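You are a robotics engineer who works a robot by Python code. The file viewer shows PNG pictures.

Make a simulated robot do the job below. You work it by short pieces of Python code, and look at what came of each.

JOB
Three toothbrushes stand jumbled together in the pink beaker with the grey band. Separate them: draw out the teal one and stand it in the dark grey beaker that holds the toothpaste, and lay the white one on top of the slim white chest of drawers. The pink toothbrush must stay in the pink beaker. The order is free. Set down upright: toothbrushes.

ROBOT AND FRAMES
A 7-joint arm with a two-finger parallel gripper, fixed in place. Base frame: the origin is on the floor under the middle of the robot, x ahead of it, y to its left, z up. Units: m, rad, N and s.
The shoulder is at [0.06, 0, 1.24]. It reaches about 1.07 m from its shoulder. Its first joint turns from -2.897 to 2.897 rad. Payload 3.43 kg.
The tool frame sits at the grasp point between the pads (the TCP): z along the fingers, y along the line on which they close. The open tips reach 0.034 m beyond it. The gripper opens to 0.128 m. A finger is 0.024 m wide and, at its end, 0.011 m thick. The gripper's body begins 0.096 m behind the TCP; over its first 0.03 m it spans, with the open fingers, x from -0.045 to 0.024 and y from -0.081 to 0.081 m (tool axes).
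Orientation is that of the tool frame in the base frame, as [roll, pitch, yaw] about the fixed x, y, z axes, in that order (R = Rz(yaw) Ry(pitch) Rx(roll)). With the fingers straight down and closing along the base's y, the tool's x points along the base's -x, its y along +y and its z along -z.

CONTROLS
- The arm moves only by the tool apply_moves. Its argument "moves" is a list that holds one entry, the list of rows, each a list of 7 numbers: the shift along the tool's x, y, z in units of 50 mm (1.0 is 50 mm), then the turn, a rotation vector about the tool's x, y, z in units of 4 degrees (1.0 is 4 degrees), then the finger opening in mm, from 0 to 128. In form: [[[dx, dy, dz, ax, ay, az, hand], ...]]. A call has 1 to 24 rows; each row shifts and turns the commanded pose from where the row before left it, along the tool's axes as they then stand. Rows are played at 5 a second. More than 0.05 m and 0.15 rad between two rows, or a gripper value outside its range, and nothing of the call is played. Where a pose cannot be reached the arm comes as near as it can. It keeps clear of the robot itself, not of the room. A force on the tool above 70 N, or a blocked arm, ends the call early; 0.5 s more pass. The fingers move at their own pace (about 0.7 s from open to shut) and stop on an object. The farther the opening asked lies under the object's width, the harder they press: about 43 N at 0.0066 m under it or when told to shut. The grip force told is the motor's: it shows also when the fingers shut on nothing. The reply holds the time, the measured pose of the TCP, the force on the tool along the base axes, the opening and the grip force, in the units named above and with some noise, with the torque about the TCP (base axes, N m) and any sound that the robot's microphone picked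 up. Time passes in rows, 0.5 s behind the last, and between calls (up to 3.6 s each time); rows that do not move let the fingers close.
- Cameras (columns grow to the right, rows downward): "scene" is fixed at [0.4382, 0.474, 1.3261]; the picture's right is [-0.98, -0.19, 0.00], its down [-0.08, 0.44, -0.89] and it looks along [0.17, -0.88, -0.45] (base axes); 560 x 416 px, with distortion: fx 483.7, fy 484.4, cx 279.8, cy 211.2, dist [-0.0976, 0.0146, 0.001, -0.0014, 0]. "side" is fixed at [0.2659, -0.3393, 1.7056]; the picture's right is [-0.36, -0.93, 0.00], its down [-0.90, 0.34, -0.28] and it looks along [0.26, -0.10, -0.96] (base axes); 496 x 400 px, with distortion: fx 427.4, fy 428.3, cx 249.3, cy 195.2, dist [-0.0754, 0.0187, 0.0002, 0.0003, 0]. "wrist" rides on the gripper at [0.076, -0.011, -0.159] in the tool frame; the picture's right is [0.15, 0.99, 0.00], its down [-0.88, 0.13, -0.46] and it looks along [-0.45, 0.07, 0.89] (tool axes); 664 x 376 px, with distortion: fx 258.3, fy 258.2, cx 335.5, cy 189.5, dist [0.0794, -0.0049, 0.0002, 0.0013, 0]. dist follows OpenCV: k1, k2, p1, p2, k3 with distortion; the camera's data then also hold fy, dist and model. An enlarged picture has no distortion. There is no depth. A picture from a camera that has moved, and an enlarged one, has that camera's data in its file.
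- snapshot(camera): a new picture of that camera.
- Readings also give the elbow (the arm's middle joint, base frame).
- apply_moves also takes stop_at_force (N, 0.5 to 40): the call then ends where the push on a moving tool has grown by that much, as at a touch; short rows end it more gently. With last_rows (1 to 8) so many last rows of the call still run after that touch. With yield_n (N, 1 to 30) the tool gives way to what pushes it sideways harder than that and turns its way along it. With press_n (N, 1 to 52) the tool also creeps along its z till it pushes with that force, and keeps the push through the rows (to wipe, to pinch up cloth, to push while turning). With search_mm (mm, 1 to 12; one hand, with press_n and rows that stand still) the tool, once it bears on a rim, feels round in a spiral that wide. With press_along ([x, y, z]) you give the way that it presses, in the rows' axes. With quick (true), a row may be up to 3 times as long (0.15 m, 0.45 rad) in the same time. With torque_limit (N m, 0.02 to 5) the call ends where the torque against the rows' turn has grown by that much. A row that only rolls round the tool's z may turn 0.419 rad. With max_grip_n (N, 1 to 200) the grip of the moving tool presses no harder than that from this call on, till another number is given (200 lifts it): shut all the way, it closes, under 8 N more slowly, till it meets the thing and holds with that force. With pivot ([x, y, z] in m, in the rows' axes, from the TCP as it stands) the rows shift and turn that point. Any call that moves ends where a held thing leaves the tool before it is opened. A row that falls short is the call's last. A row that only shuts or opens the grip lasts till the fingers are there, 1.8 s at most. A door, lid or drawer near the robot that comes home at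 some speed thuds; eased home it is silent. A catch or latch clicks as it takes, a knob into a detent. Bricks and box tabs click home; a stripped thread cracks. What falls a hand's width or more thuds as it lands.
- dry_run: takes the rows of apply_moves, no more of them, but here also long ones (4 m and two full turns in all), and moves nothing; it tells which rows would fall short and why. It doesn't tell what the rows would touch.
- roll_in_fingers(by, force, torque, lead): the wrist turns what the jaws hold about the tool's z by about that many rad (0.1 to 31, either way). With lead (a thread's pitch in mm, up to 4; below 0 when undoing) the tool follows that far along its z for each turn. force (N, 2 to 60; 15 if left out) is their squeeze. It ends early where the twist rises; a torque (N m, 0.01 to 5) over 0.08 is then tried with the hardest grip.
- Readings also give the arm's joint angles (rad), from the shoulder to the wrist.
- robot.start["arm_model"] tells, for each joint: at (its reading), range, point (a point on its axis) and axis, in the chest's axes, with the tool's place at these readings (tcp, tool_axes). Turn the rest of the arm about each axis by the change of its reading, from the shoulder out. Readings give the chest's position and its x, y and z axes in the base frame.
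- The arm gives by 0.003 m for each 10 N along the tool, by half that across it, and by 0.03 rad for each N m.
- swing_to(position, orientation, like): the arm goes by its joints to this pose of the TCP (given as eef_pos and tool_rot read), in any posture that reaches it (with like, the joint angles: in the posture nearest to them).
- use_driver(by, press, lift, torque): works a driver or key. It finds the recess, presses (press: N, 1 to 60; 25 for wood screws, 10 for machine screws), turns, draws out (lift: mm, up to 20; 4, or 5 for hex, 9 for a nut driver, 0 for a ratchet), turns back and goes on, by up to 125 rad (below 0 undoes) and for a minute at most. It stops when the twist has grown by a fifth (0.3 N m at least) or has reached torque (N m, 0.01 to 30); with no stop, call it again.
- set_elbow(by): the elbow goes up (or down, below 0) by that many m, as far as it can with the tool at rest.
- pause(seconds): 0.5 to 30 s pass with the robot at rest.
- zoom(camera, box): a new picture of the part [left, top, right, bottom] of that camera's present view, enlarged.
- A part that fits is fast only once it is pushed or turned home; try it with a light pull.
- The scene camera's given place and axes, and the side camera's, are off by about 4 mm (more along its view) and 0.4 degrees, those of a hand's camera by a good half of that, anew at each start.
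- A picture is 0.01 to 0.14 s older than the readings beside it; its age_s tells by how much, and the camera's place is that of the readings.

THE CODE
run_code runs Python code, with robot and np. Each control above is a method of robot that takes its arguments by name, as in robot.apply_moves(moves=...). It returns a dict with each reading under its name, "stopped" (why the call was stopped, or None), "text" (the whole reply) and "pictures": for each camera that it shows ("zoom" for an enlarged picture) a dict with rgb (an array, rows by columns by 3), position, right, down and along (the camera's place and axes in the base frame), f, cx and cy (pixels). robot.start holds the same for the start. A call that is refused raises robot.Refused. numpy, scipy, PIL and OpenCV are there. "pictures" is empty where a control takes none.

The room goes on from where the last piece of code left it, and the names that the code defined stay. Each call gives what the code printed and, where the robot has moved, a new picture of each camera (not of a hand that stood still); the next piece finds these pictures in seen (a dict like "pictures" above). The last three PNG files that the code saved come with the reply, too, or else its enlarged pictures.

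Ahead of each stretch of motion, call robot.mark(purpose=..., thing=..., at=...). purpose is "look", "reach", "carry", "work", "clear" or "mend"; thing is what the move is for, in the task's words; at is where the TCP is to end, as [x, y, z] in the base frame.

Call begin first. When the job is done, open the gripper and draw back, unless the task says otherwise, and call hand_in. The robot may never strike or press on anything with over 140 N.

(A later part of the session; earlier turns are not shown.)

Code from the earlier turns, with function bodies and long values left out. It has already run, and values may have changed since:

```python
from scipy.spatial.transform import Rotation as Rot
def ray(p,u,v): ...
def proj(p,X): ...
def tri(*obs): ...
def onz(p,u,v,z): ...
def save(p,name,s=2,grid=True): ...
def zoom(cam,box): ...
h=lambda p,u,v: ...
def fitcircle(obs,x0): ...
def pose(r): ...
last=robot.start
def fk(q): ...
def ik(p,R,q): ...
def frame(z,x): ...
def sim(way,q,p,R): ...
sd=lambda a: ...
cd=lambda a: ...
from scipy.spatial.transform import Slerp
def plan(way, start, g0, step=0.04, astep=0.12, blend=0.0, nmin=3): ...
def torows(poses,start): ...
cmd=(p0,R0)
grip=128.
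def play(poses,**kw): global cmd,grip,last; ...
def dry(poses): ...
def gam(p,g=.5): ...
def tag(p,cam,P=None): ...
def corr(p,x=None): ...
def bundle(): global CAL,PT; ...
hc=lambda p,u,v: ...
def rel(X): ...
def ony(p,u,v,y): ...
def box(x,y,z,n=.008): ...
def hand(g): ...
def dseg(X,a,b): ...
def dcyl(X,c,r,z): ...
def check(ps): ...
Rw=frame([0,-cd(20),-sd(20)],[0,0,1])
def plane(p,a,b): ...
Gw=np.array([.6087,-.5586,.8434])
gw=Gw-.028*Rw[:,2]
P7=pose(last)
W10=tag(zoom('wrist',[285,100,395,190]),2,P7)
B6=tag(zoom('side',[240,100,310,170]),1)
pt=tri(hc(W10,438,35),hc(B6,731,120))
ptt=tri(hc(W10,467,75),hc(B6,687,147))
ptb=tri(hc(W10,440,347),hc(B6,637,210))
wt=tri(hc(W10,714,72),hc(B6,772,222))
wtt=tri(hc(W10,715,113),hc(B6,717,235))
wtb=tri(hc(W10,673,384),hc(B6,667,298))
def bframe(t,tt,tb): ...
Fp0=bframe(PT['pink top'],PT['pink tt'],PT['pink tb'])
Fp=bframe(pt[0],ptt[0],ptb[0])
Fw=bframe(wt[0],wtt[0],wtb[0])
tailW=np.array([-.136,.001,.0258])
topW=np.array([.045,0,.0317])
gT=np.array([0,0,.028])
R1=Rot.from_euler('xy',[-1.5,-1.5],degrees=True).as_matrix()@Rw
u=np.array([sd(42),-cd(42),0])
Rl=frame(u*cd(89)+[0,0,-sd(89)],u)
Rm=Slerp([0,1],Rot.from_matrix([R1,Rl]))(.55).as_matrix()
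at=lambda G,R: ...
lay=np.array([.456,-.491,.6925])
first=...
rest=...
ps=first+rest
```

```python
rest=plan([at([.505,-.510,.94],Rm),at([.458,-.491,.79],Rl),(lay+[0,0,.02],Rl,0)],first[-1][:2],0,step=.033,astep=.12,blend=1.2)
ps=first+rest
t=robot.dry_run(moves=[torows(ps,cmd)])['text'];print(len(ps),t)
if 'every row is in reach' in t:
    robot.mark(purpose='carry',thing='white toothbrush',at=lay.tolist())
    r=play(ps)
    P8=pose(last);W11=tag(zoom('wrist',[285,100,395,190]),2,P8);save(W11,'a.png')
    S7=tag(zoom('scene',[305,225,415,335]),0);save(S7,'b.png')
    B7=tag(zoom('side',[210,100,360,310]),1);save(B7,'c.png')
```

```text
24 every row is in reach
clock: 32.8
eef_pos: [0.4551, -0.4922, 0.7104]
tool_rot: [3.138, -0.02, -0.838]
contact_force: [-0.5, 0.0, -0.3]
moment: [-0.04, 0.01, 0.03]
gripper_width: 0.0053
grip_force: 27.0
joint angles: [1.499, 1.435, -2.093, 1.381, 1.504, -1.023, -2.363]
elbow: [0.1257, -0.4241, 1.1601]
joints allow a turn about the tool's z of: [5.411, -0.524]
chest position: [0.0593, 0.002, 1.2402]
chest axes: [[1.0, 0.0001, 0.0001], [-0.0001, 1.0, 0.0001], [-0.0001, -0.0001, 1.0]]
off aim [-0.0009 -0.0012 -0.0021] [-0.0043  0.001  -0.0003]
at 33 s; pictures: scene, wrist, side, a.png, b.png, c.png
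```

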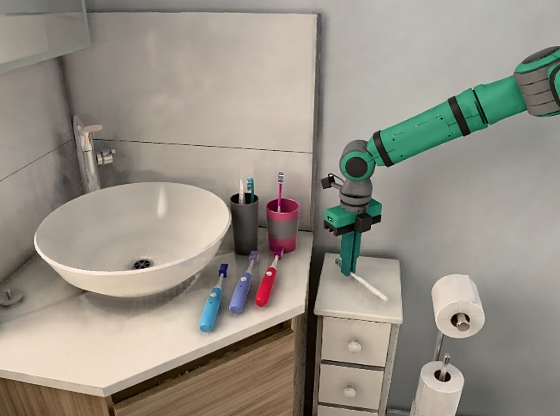

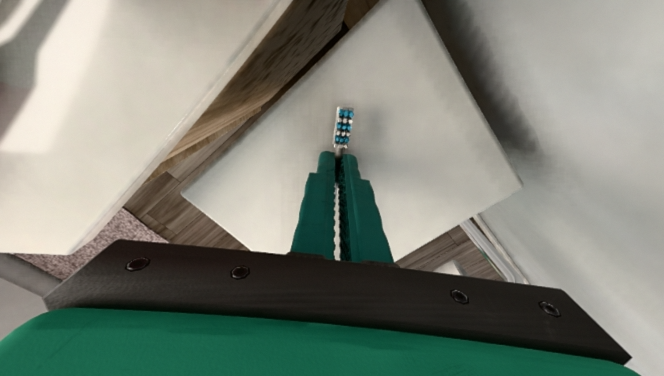

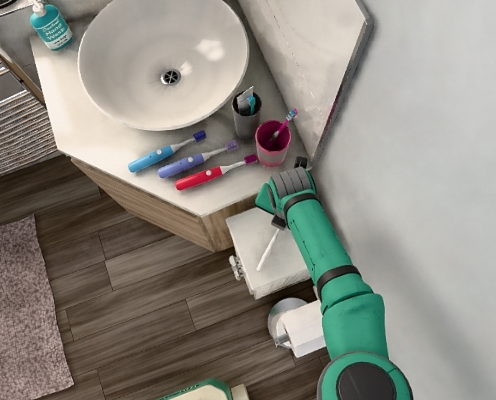

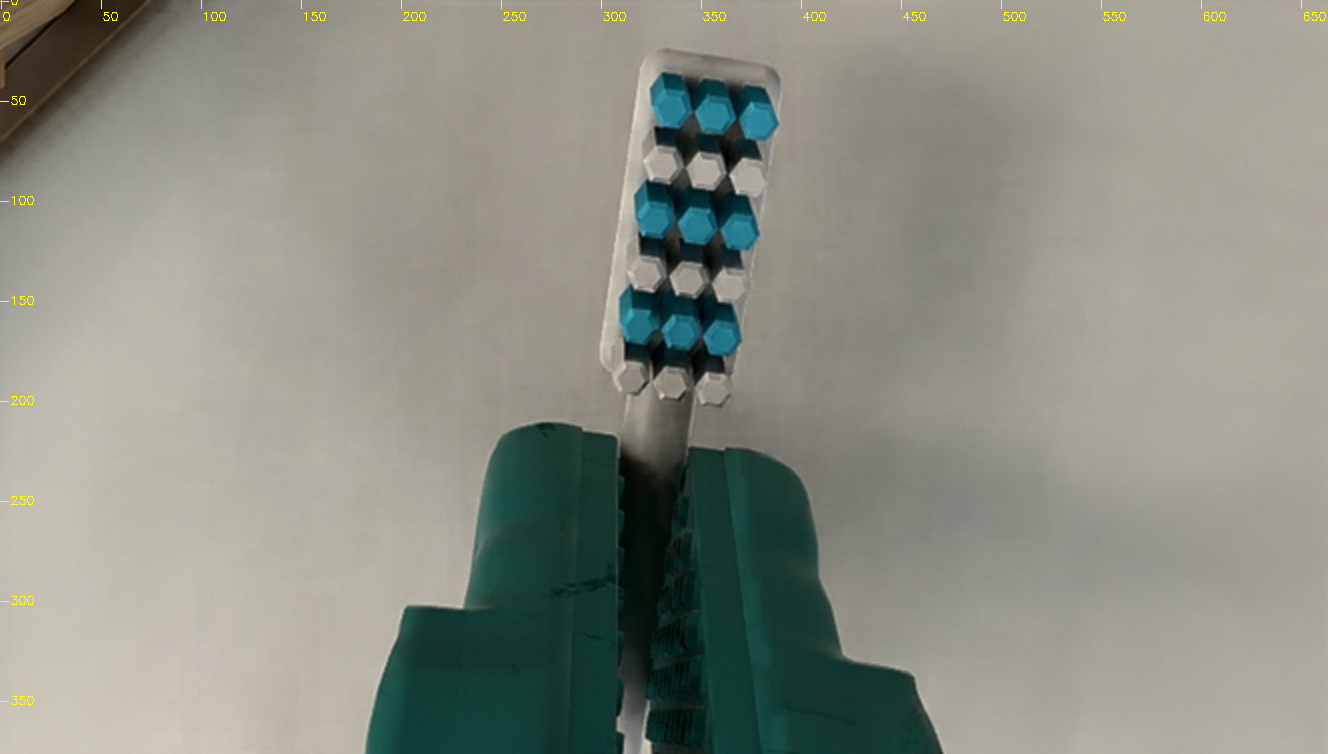

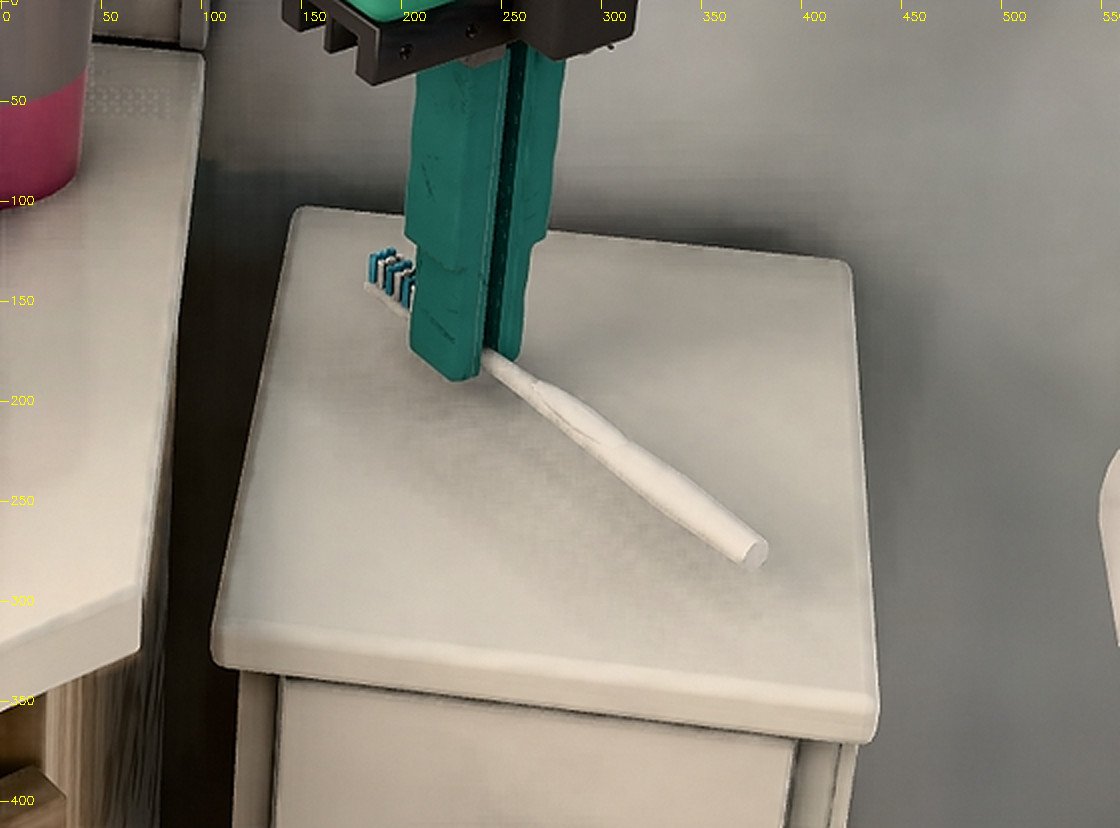

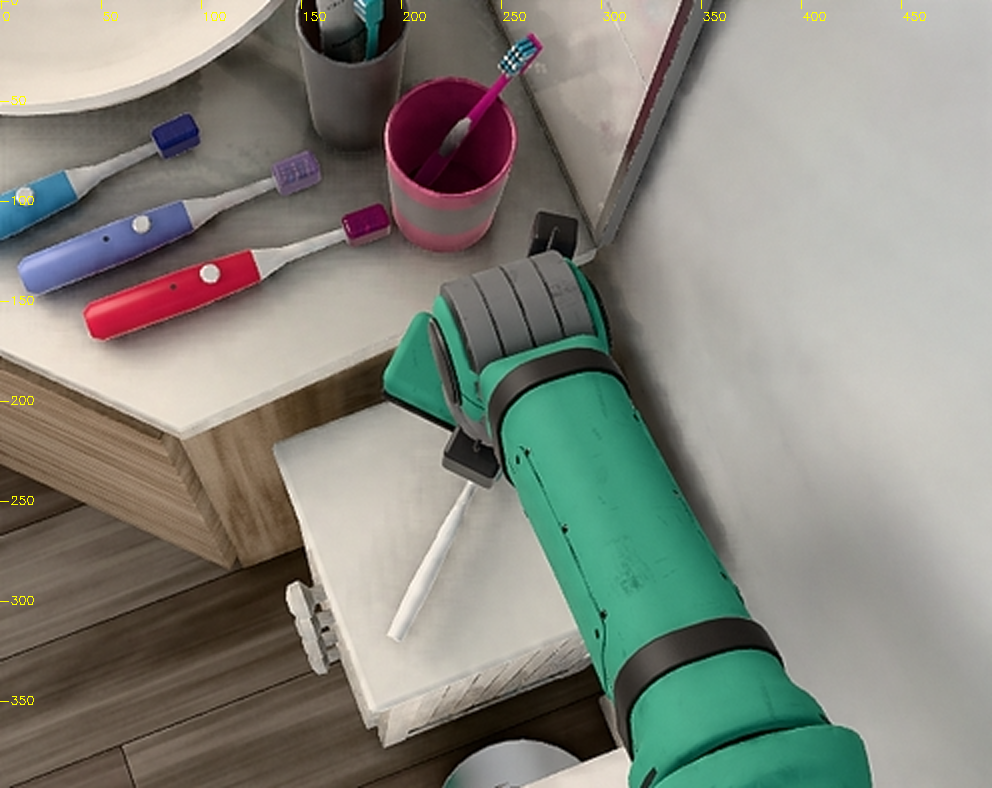

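```python
print('tail',tri(hc(S7,756,555),hc(B7,395,638)))
r=play(plan([(lay-[0,0,.003],Rl,0)],cmd,0,step=.004),stop_at_force=2.5)
S8=tag(zoom('scene',[320,245,400,325]),0);save(S8,'b.png')
```

```text
tail (array([ 0.3669, -0.3935,  0.6846]), [0.0004, 0.0004])
clock: 34.7
eef_pos: [0.4571, -0.4904, 0.6956]
tool_rot: [3.138, -0.02, -0.838]
contact_force: [-0.3, -0.7, 1.0]
moment: [-0.06, 0.0, -0.02]
gripper_width: 0.0053
grip_force: 26.7
joint angles: [1.487, 1.405, -2.096, 1.347, 1.489, -1.012, -2.37]
elbow: [0.1315, -0.4228, 1.1498]
joints allow a turn about the tool's z of: [5.411, -0.524]
chest position: [0.0592, 0.002, 1.2402]
chest axes: [[1.0, 0.0001, 0.0001], [-0.0001, 1.0, 0.0001], [-0.0001, -0.0001, 1.0]]
stopped in row 7: the force on the tool changed by as much as was asked; the commanded pose now lies on the row's line, as far along as the tool got
off aim [0.0011 0.0006 0.0061] [-0.0043  0.001  -0.0003]
at 35 s; pictures: scene, wrist, side, b.png
```

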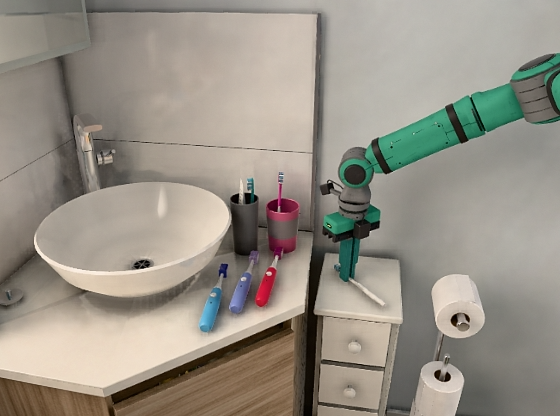

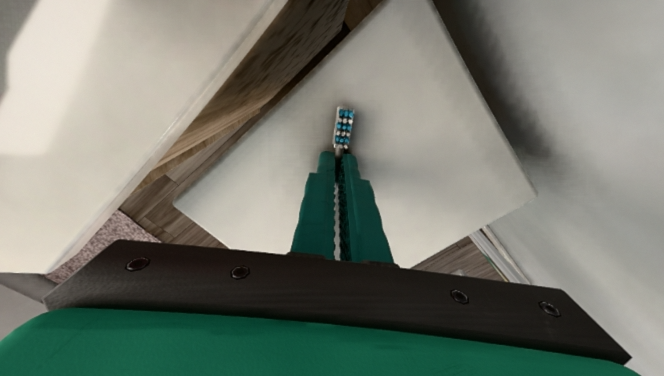

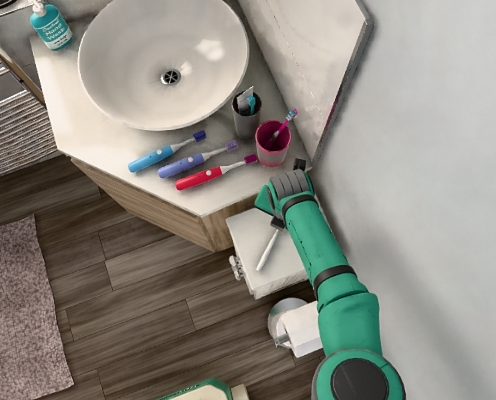

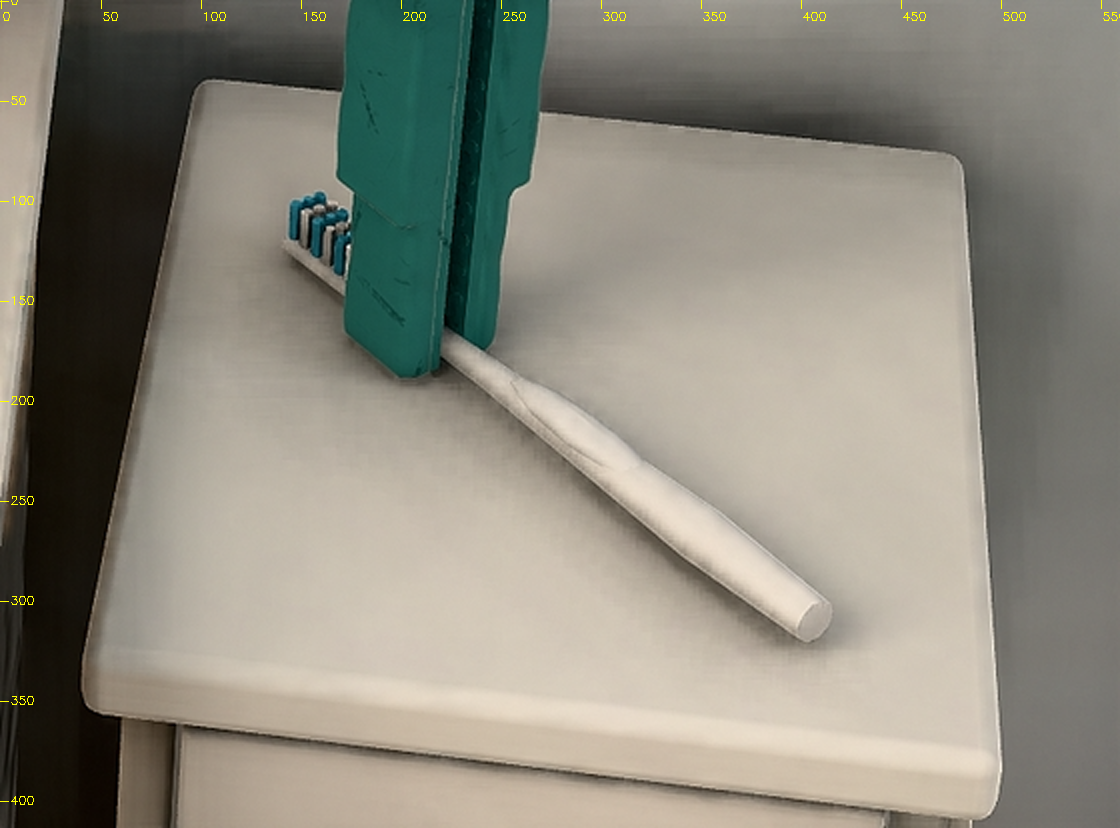

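```python
end=np.array([.44,-.38,.88])
robot.mark(purpose='clear',thing='white toothbrush',at=end.tolist())
c0=cmd[0]+[0,0,.0005]
ps=[(c0,cmd[1],14),(c0,cmd[1],30)]+plan([(c0+[0,0,.06],cmd[1],45),(end,cmd[1],80)],(c0,cmd[1]),30,step=.03,blend=.7)
r=play(ps,max_grip_n=200)
S9=tag(zoom('scene',[215,160,415,330]),0);save(S9,'a.png')
S10=tag(zoom('scene',[320,245,400,325]),0);save(S10,'b.png')
B8=tag(zoom('side',[220,80,320,180]),1);save(B8,'c.png')
```

```text
clock: 37.5
eef_pos: [0.4367, -0.38, 0.8786]
tool_rot: [-3.139, -0.018, -0.839]
contact_force: [-0.7, -0.2, 0.7]
moment: [-0.02, 0.0, 0.0]
gripper_width: 0.0798
grip_force: 0.1
joint angles: [1.606, 1.703, -1.958, 1.904, 1.557, -1.152, -2.023]
elbow: [0.0812, -0.4349, 1.2821]
joints allow a turn about the tool's z of: [5.061, -0.873]
chest position: [0.0592, 0.002, 1.2402]
chest axes: [[1.0, 0.0, 0.0001], [0.0, 1.0, 0.0001], [-0.0001, -0.0001, 1.0]]
off aim [-0.0033 -0.     -0.0014] [ 0.0056 -0.0033 -0.0009]
at 37 s; pictures: scene, wrist, side, a.png, b.png, c.png
```

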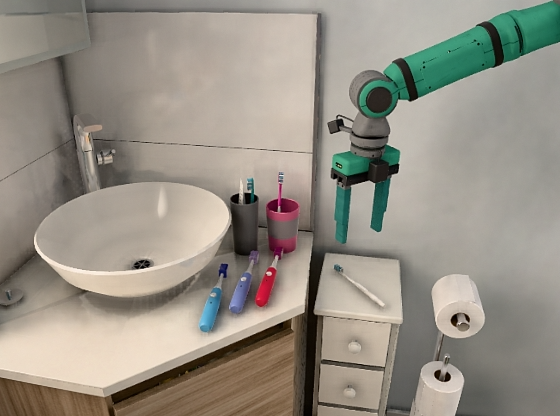

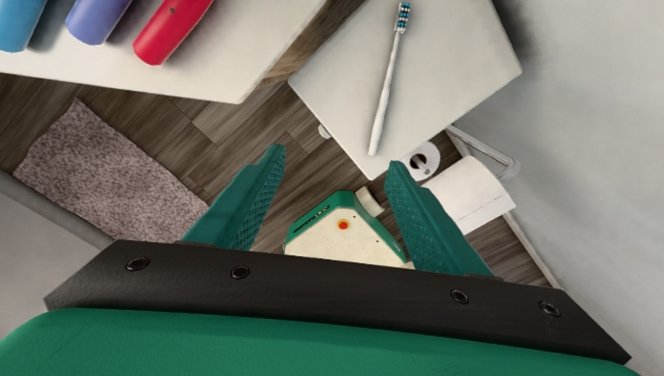

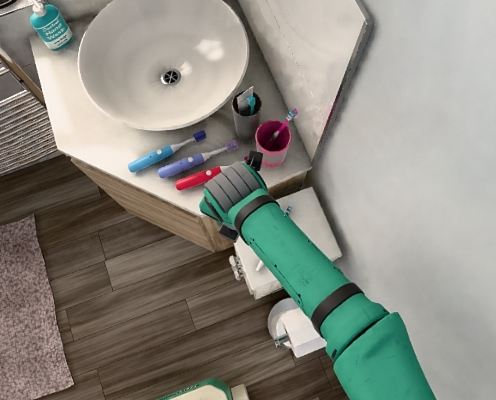

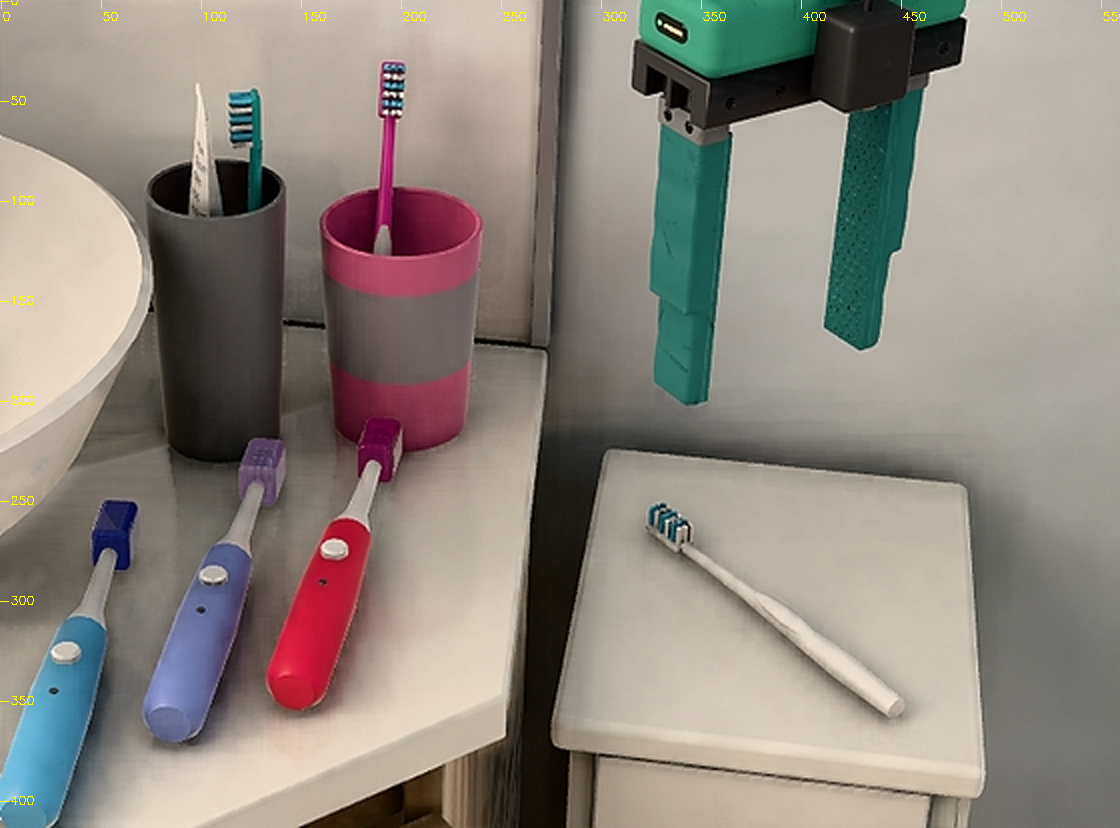

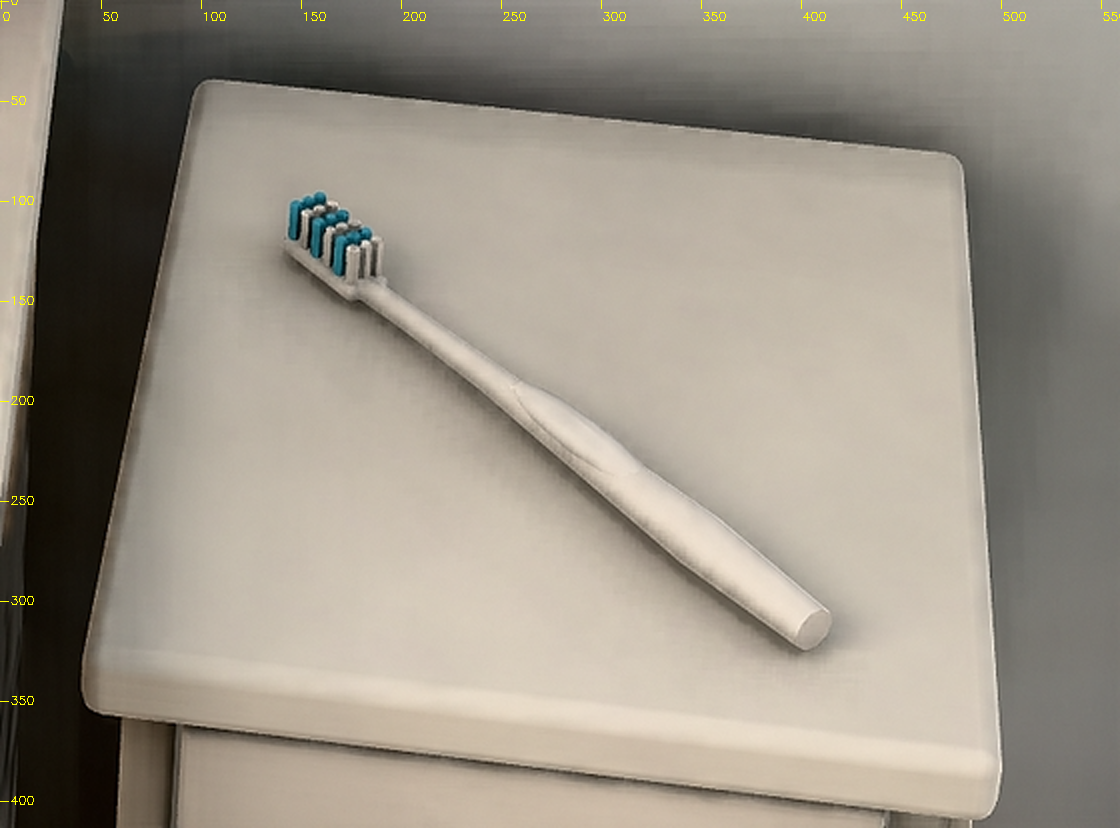

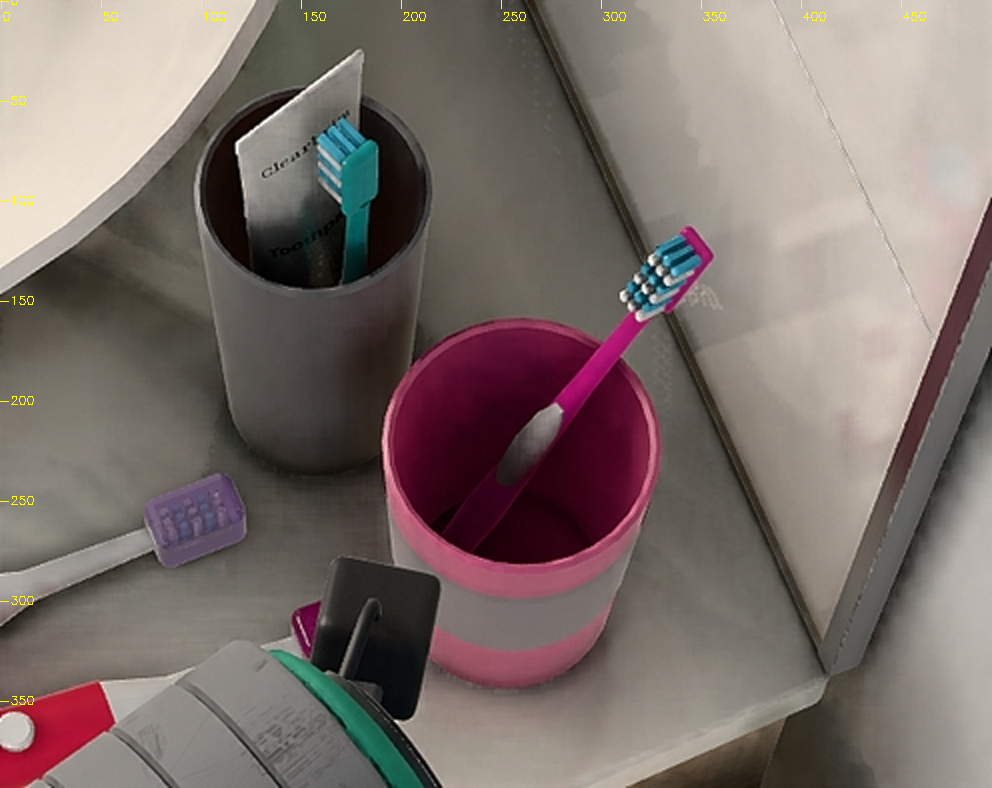

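```python
A2=tag(zoom('scene',[250,165,320,235]),0);B9=tag(zoom('side',[240,100,310,170]),1);save(A2,'a.png');save(B9,'b.png')
print('grey rim',fitcircle([hc(B8,195,190),hc(B8,433,190),hc(B8,320,293),hc(B8,290,89),hc(S9,146,190),hc(S9,286,188),hc(S9,216,218)],[.7,-.5,.85,.035]))
print('crimp',onz(*hc(B8,361,50),.8936),onz(*hc(B8,237,146),.8934))
```

```text
grey rim (array([ 0.7044, -0.4926,  0.8488,  0.0333]), array([ 0.0006,  0.0006, -0.0005, -0.0007,  0.0001, -0.0001, -0.    ]))
crimp [ 0.7164 -0.5112  0.8936] [ 0.701  -0.4695  0.8934]
at 37 s; pictures: a.png, b.png
```

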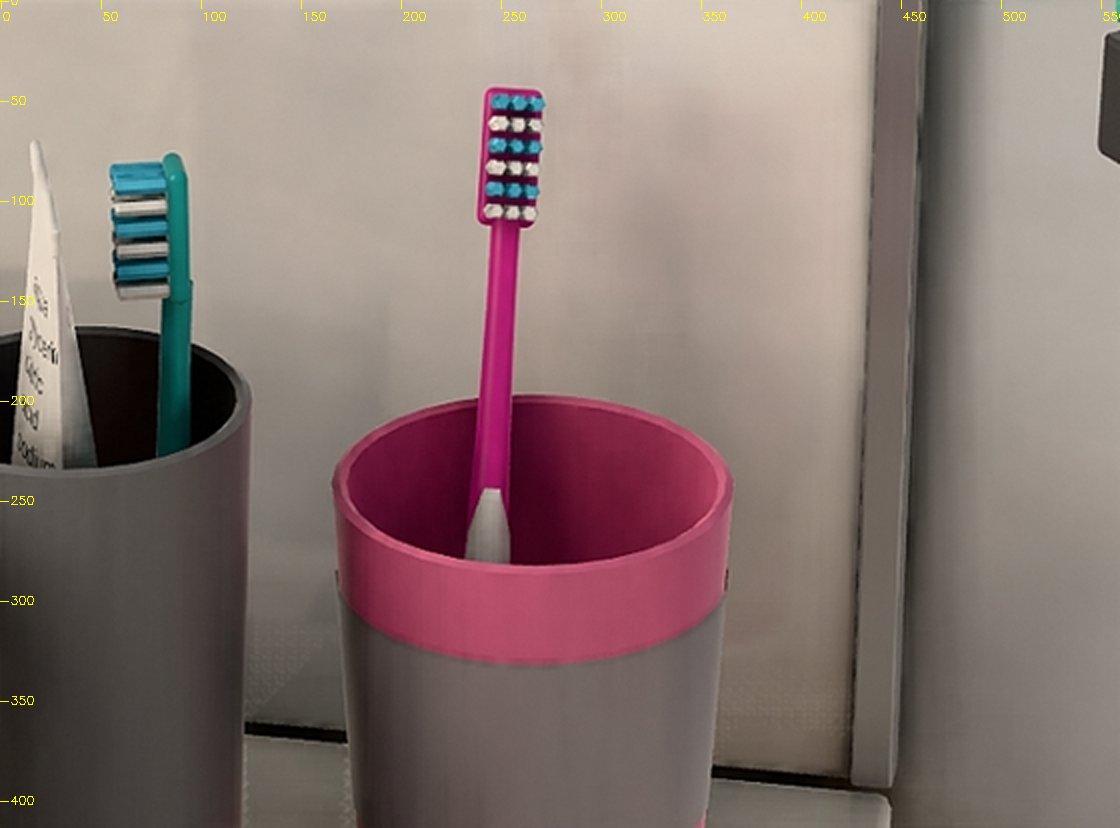

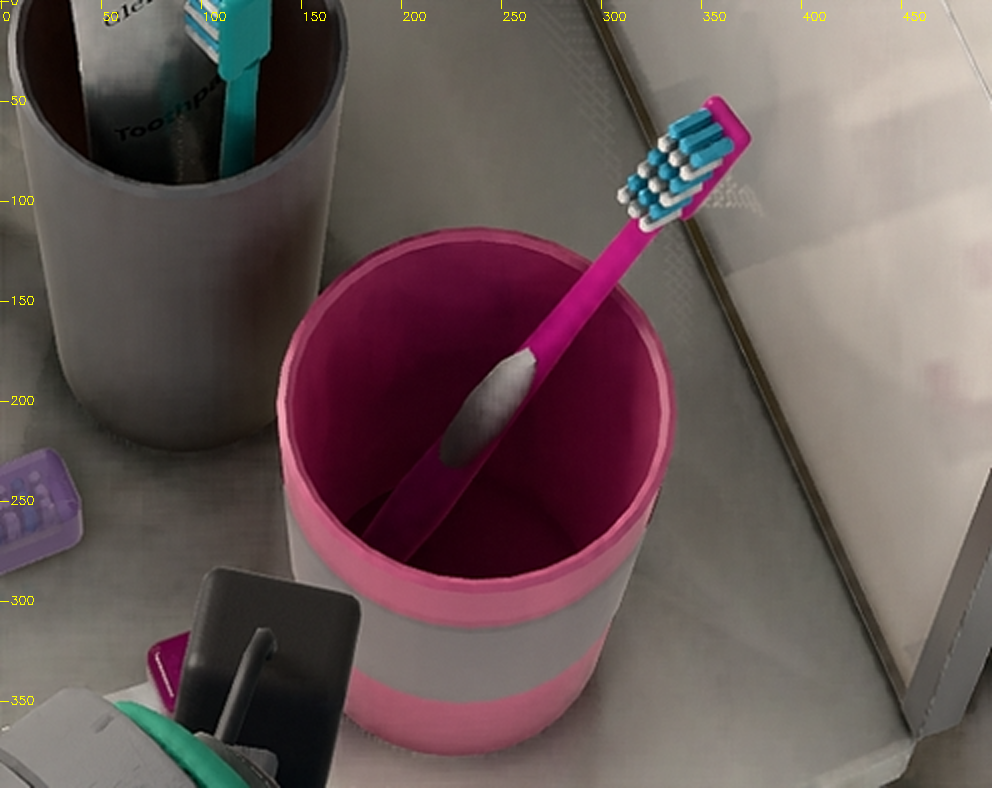

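Request:
hand_in()

```text
Handed in.
```

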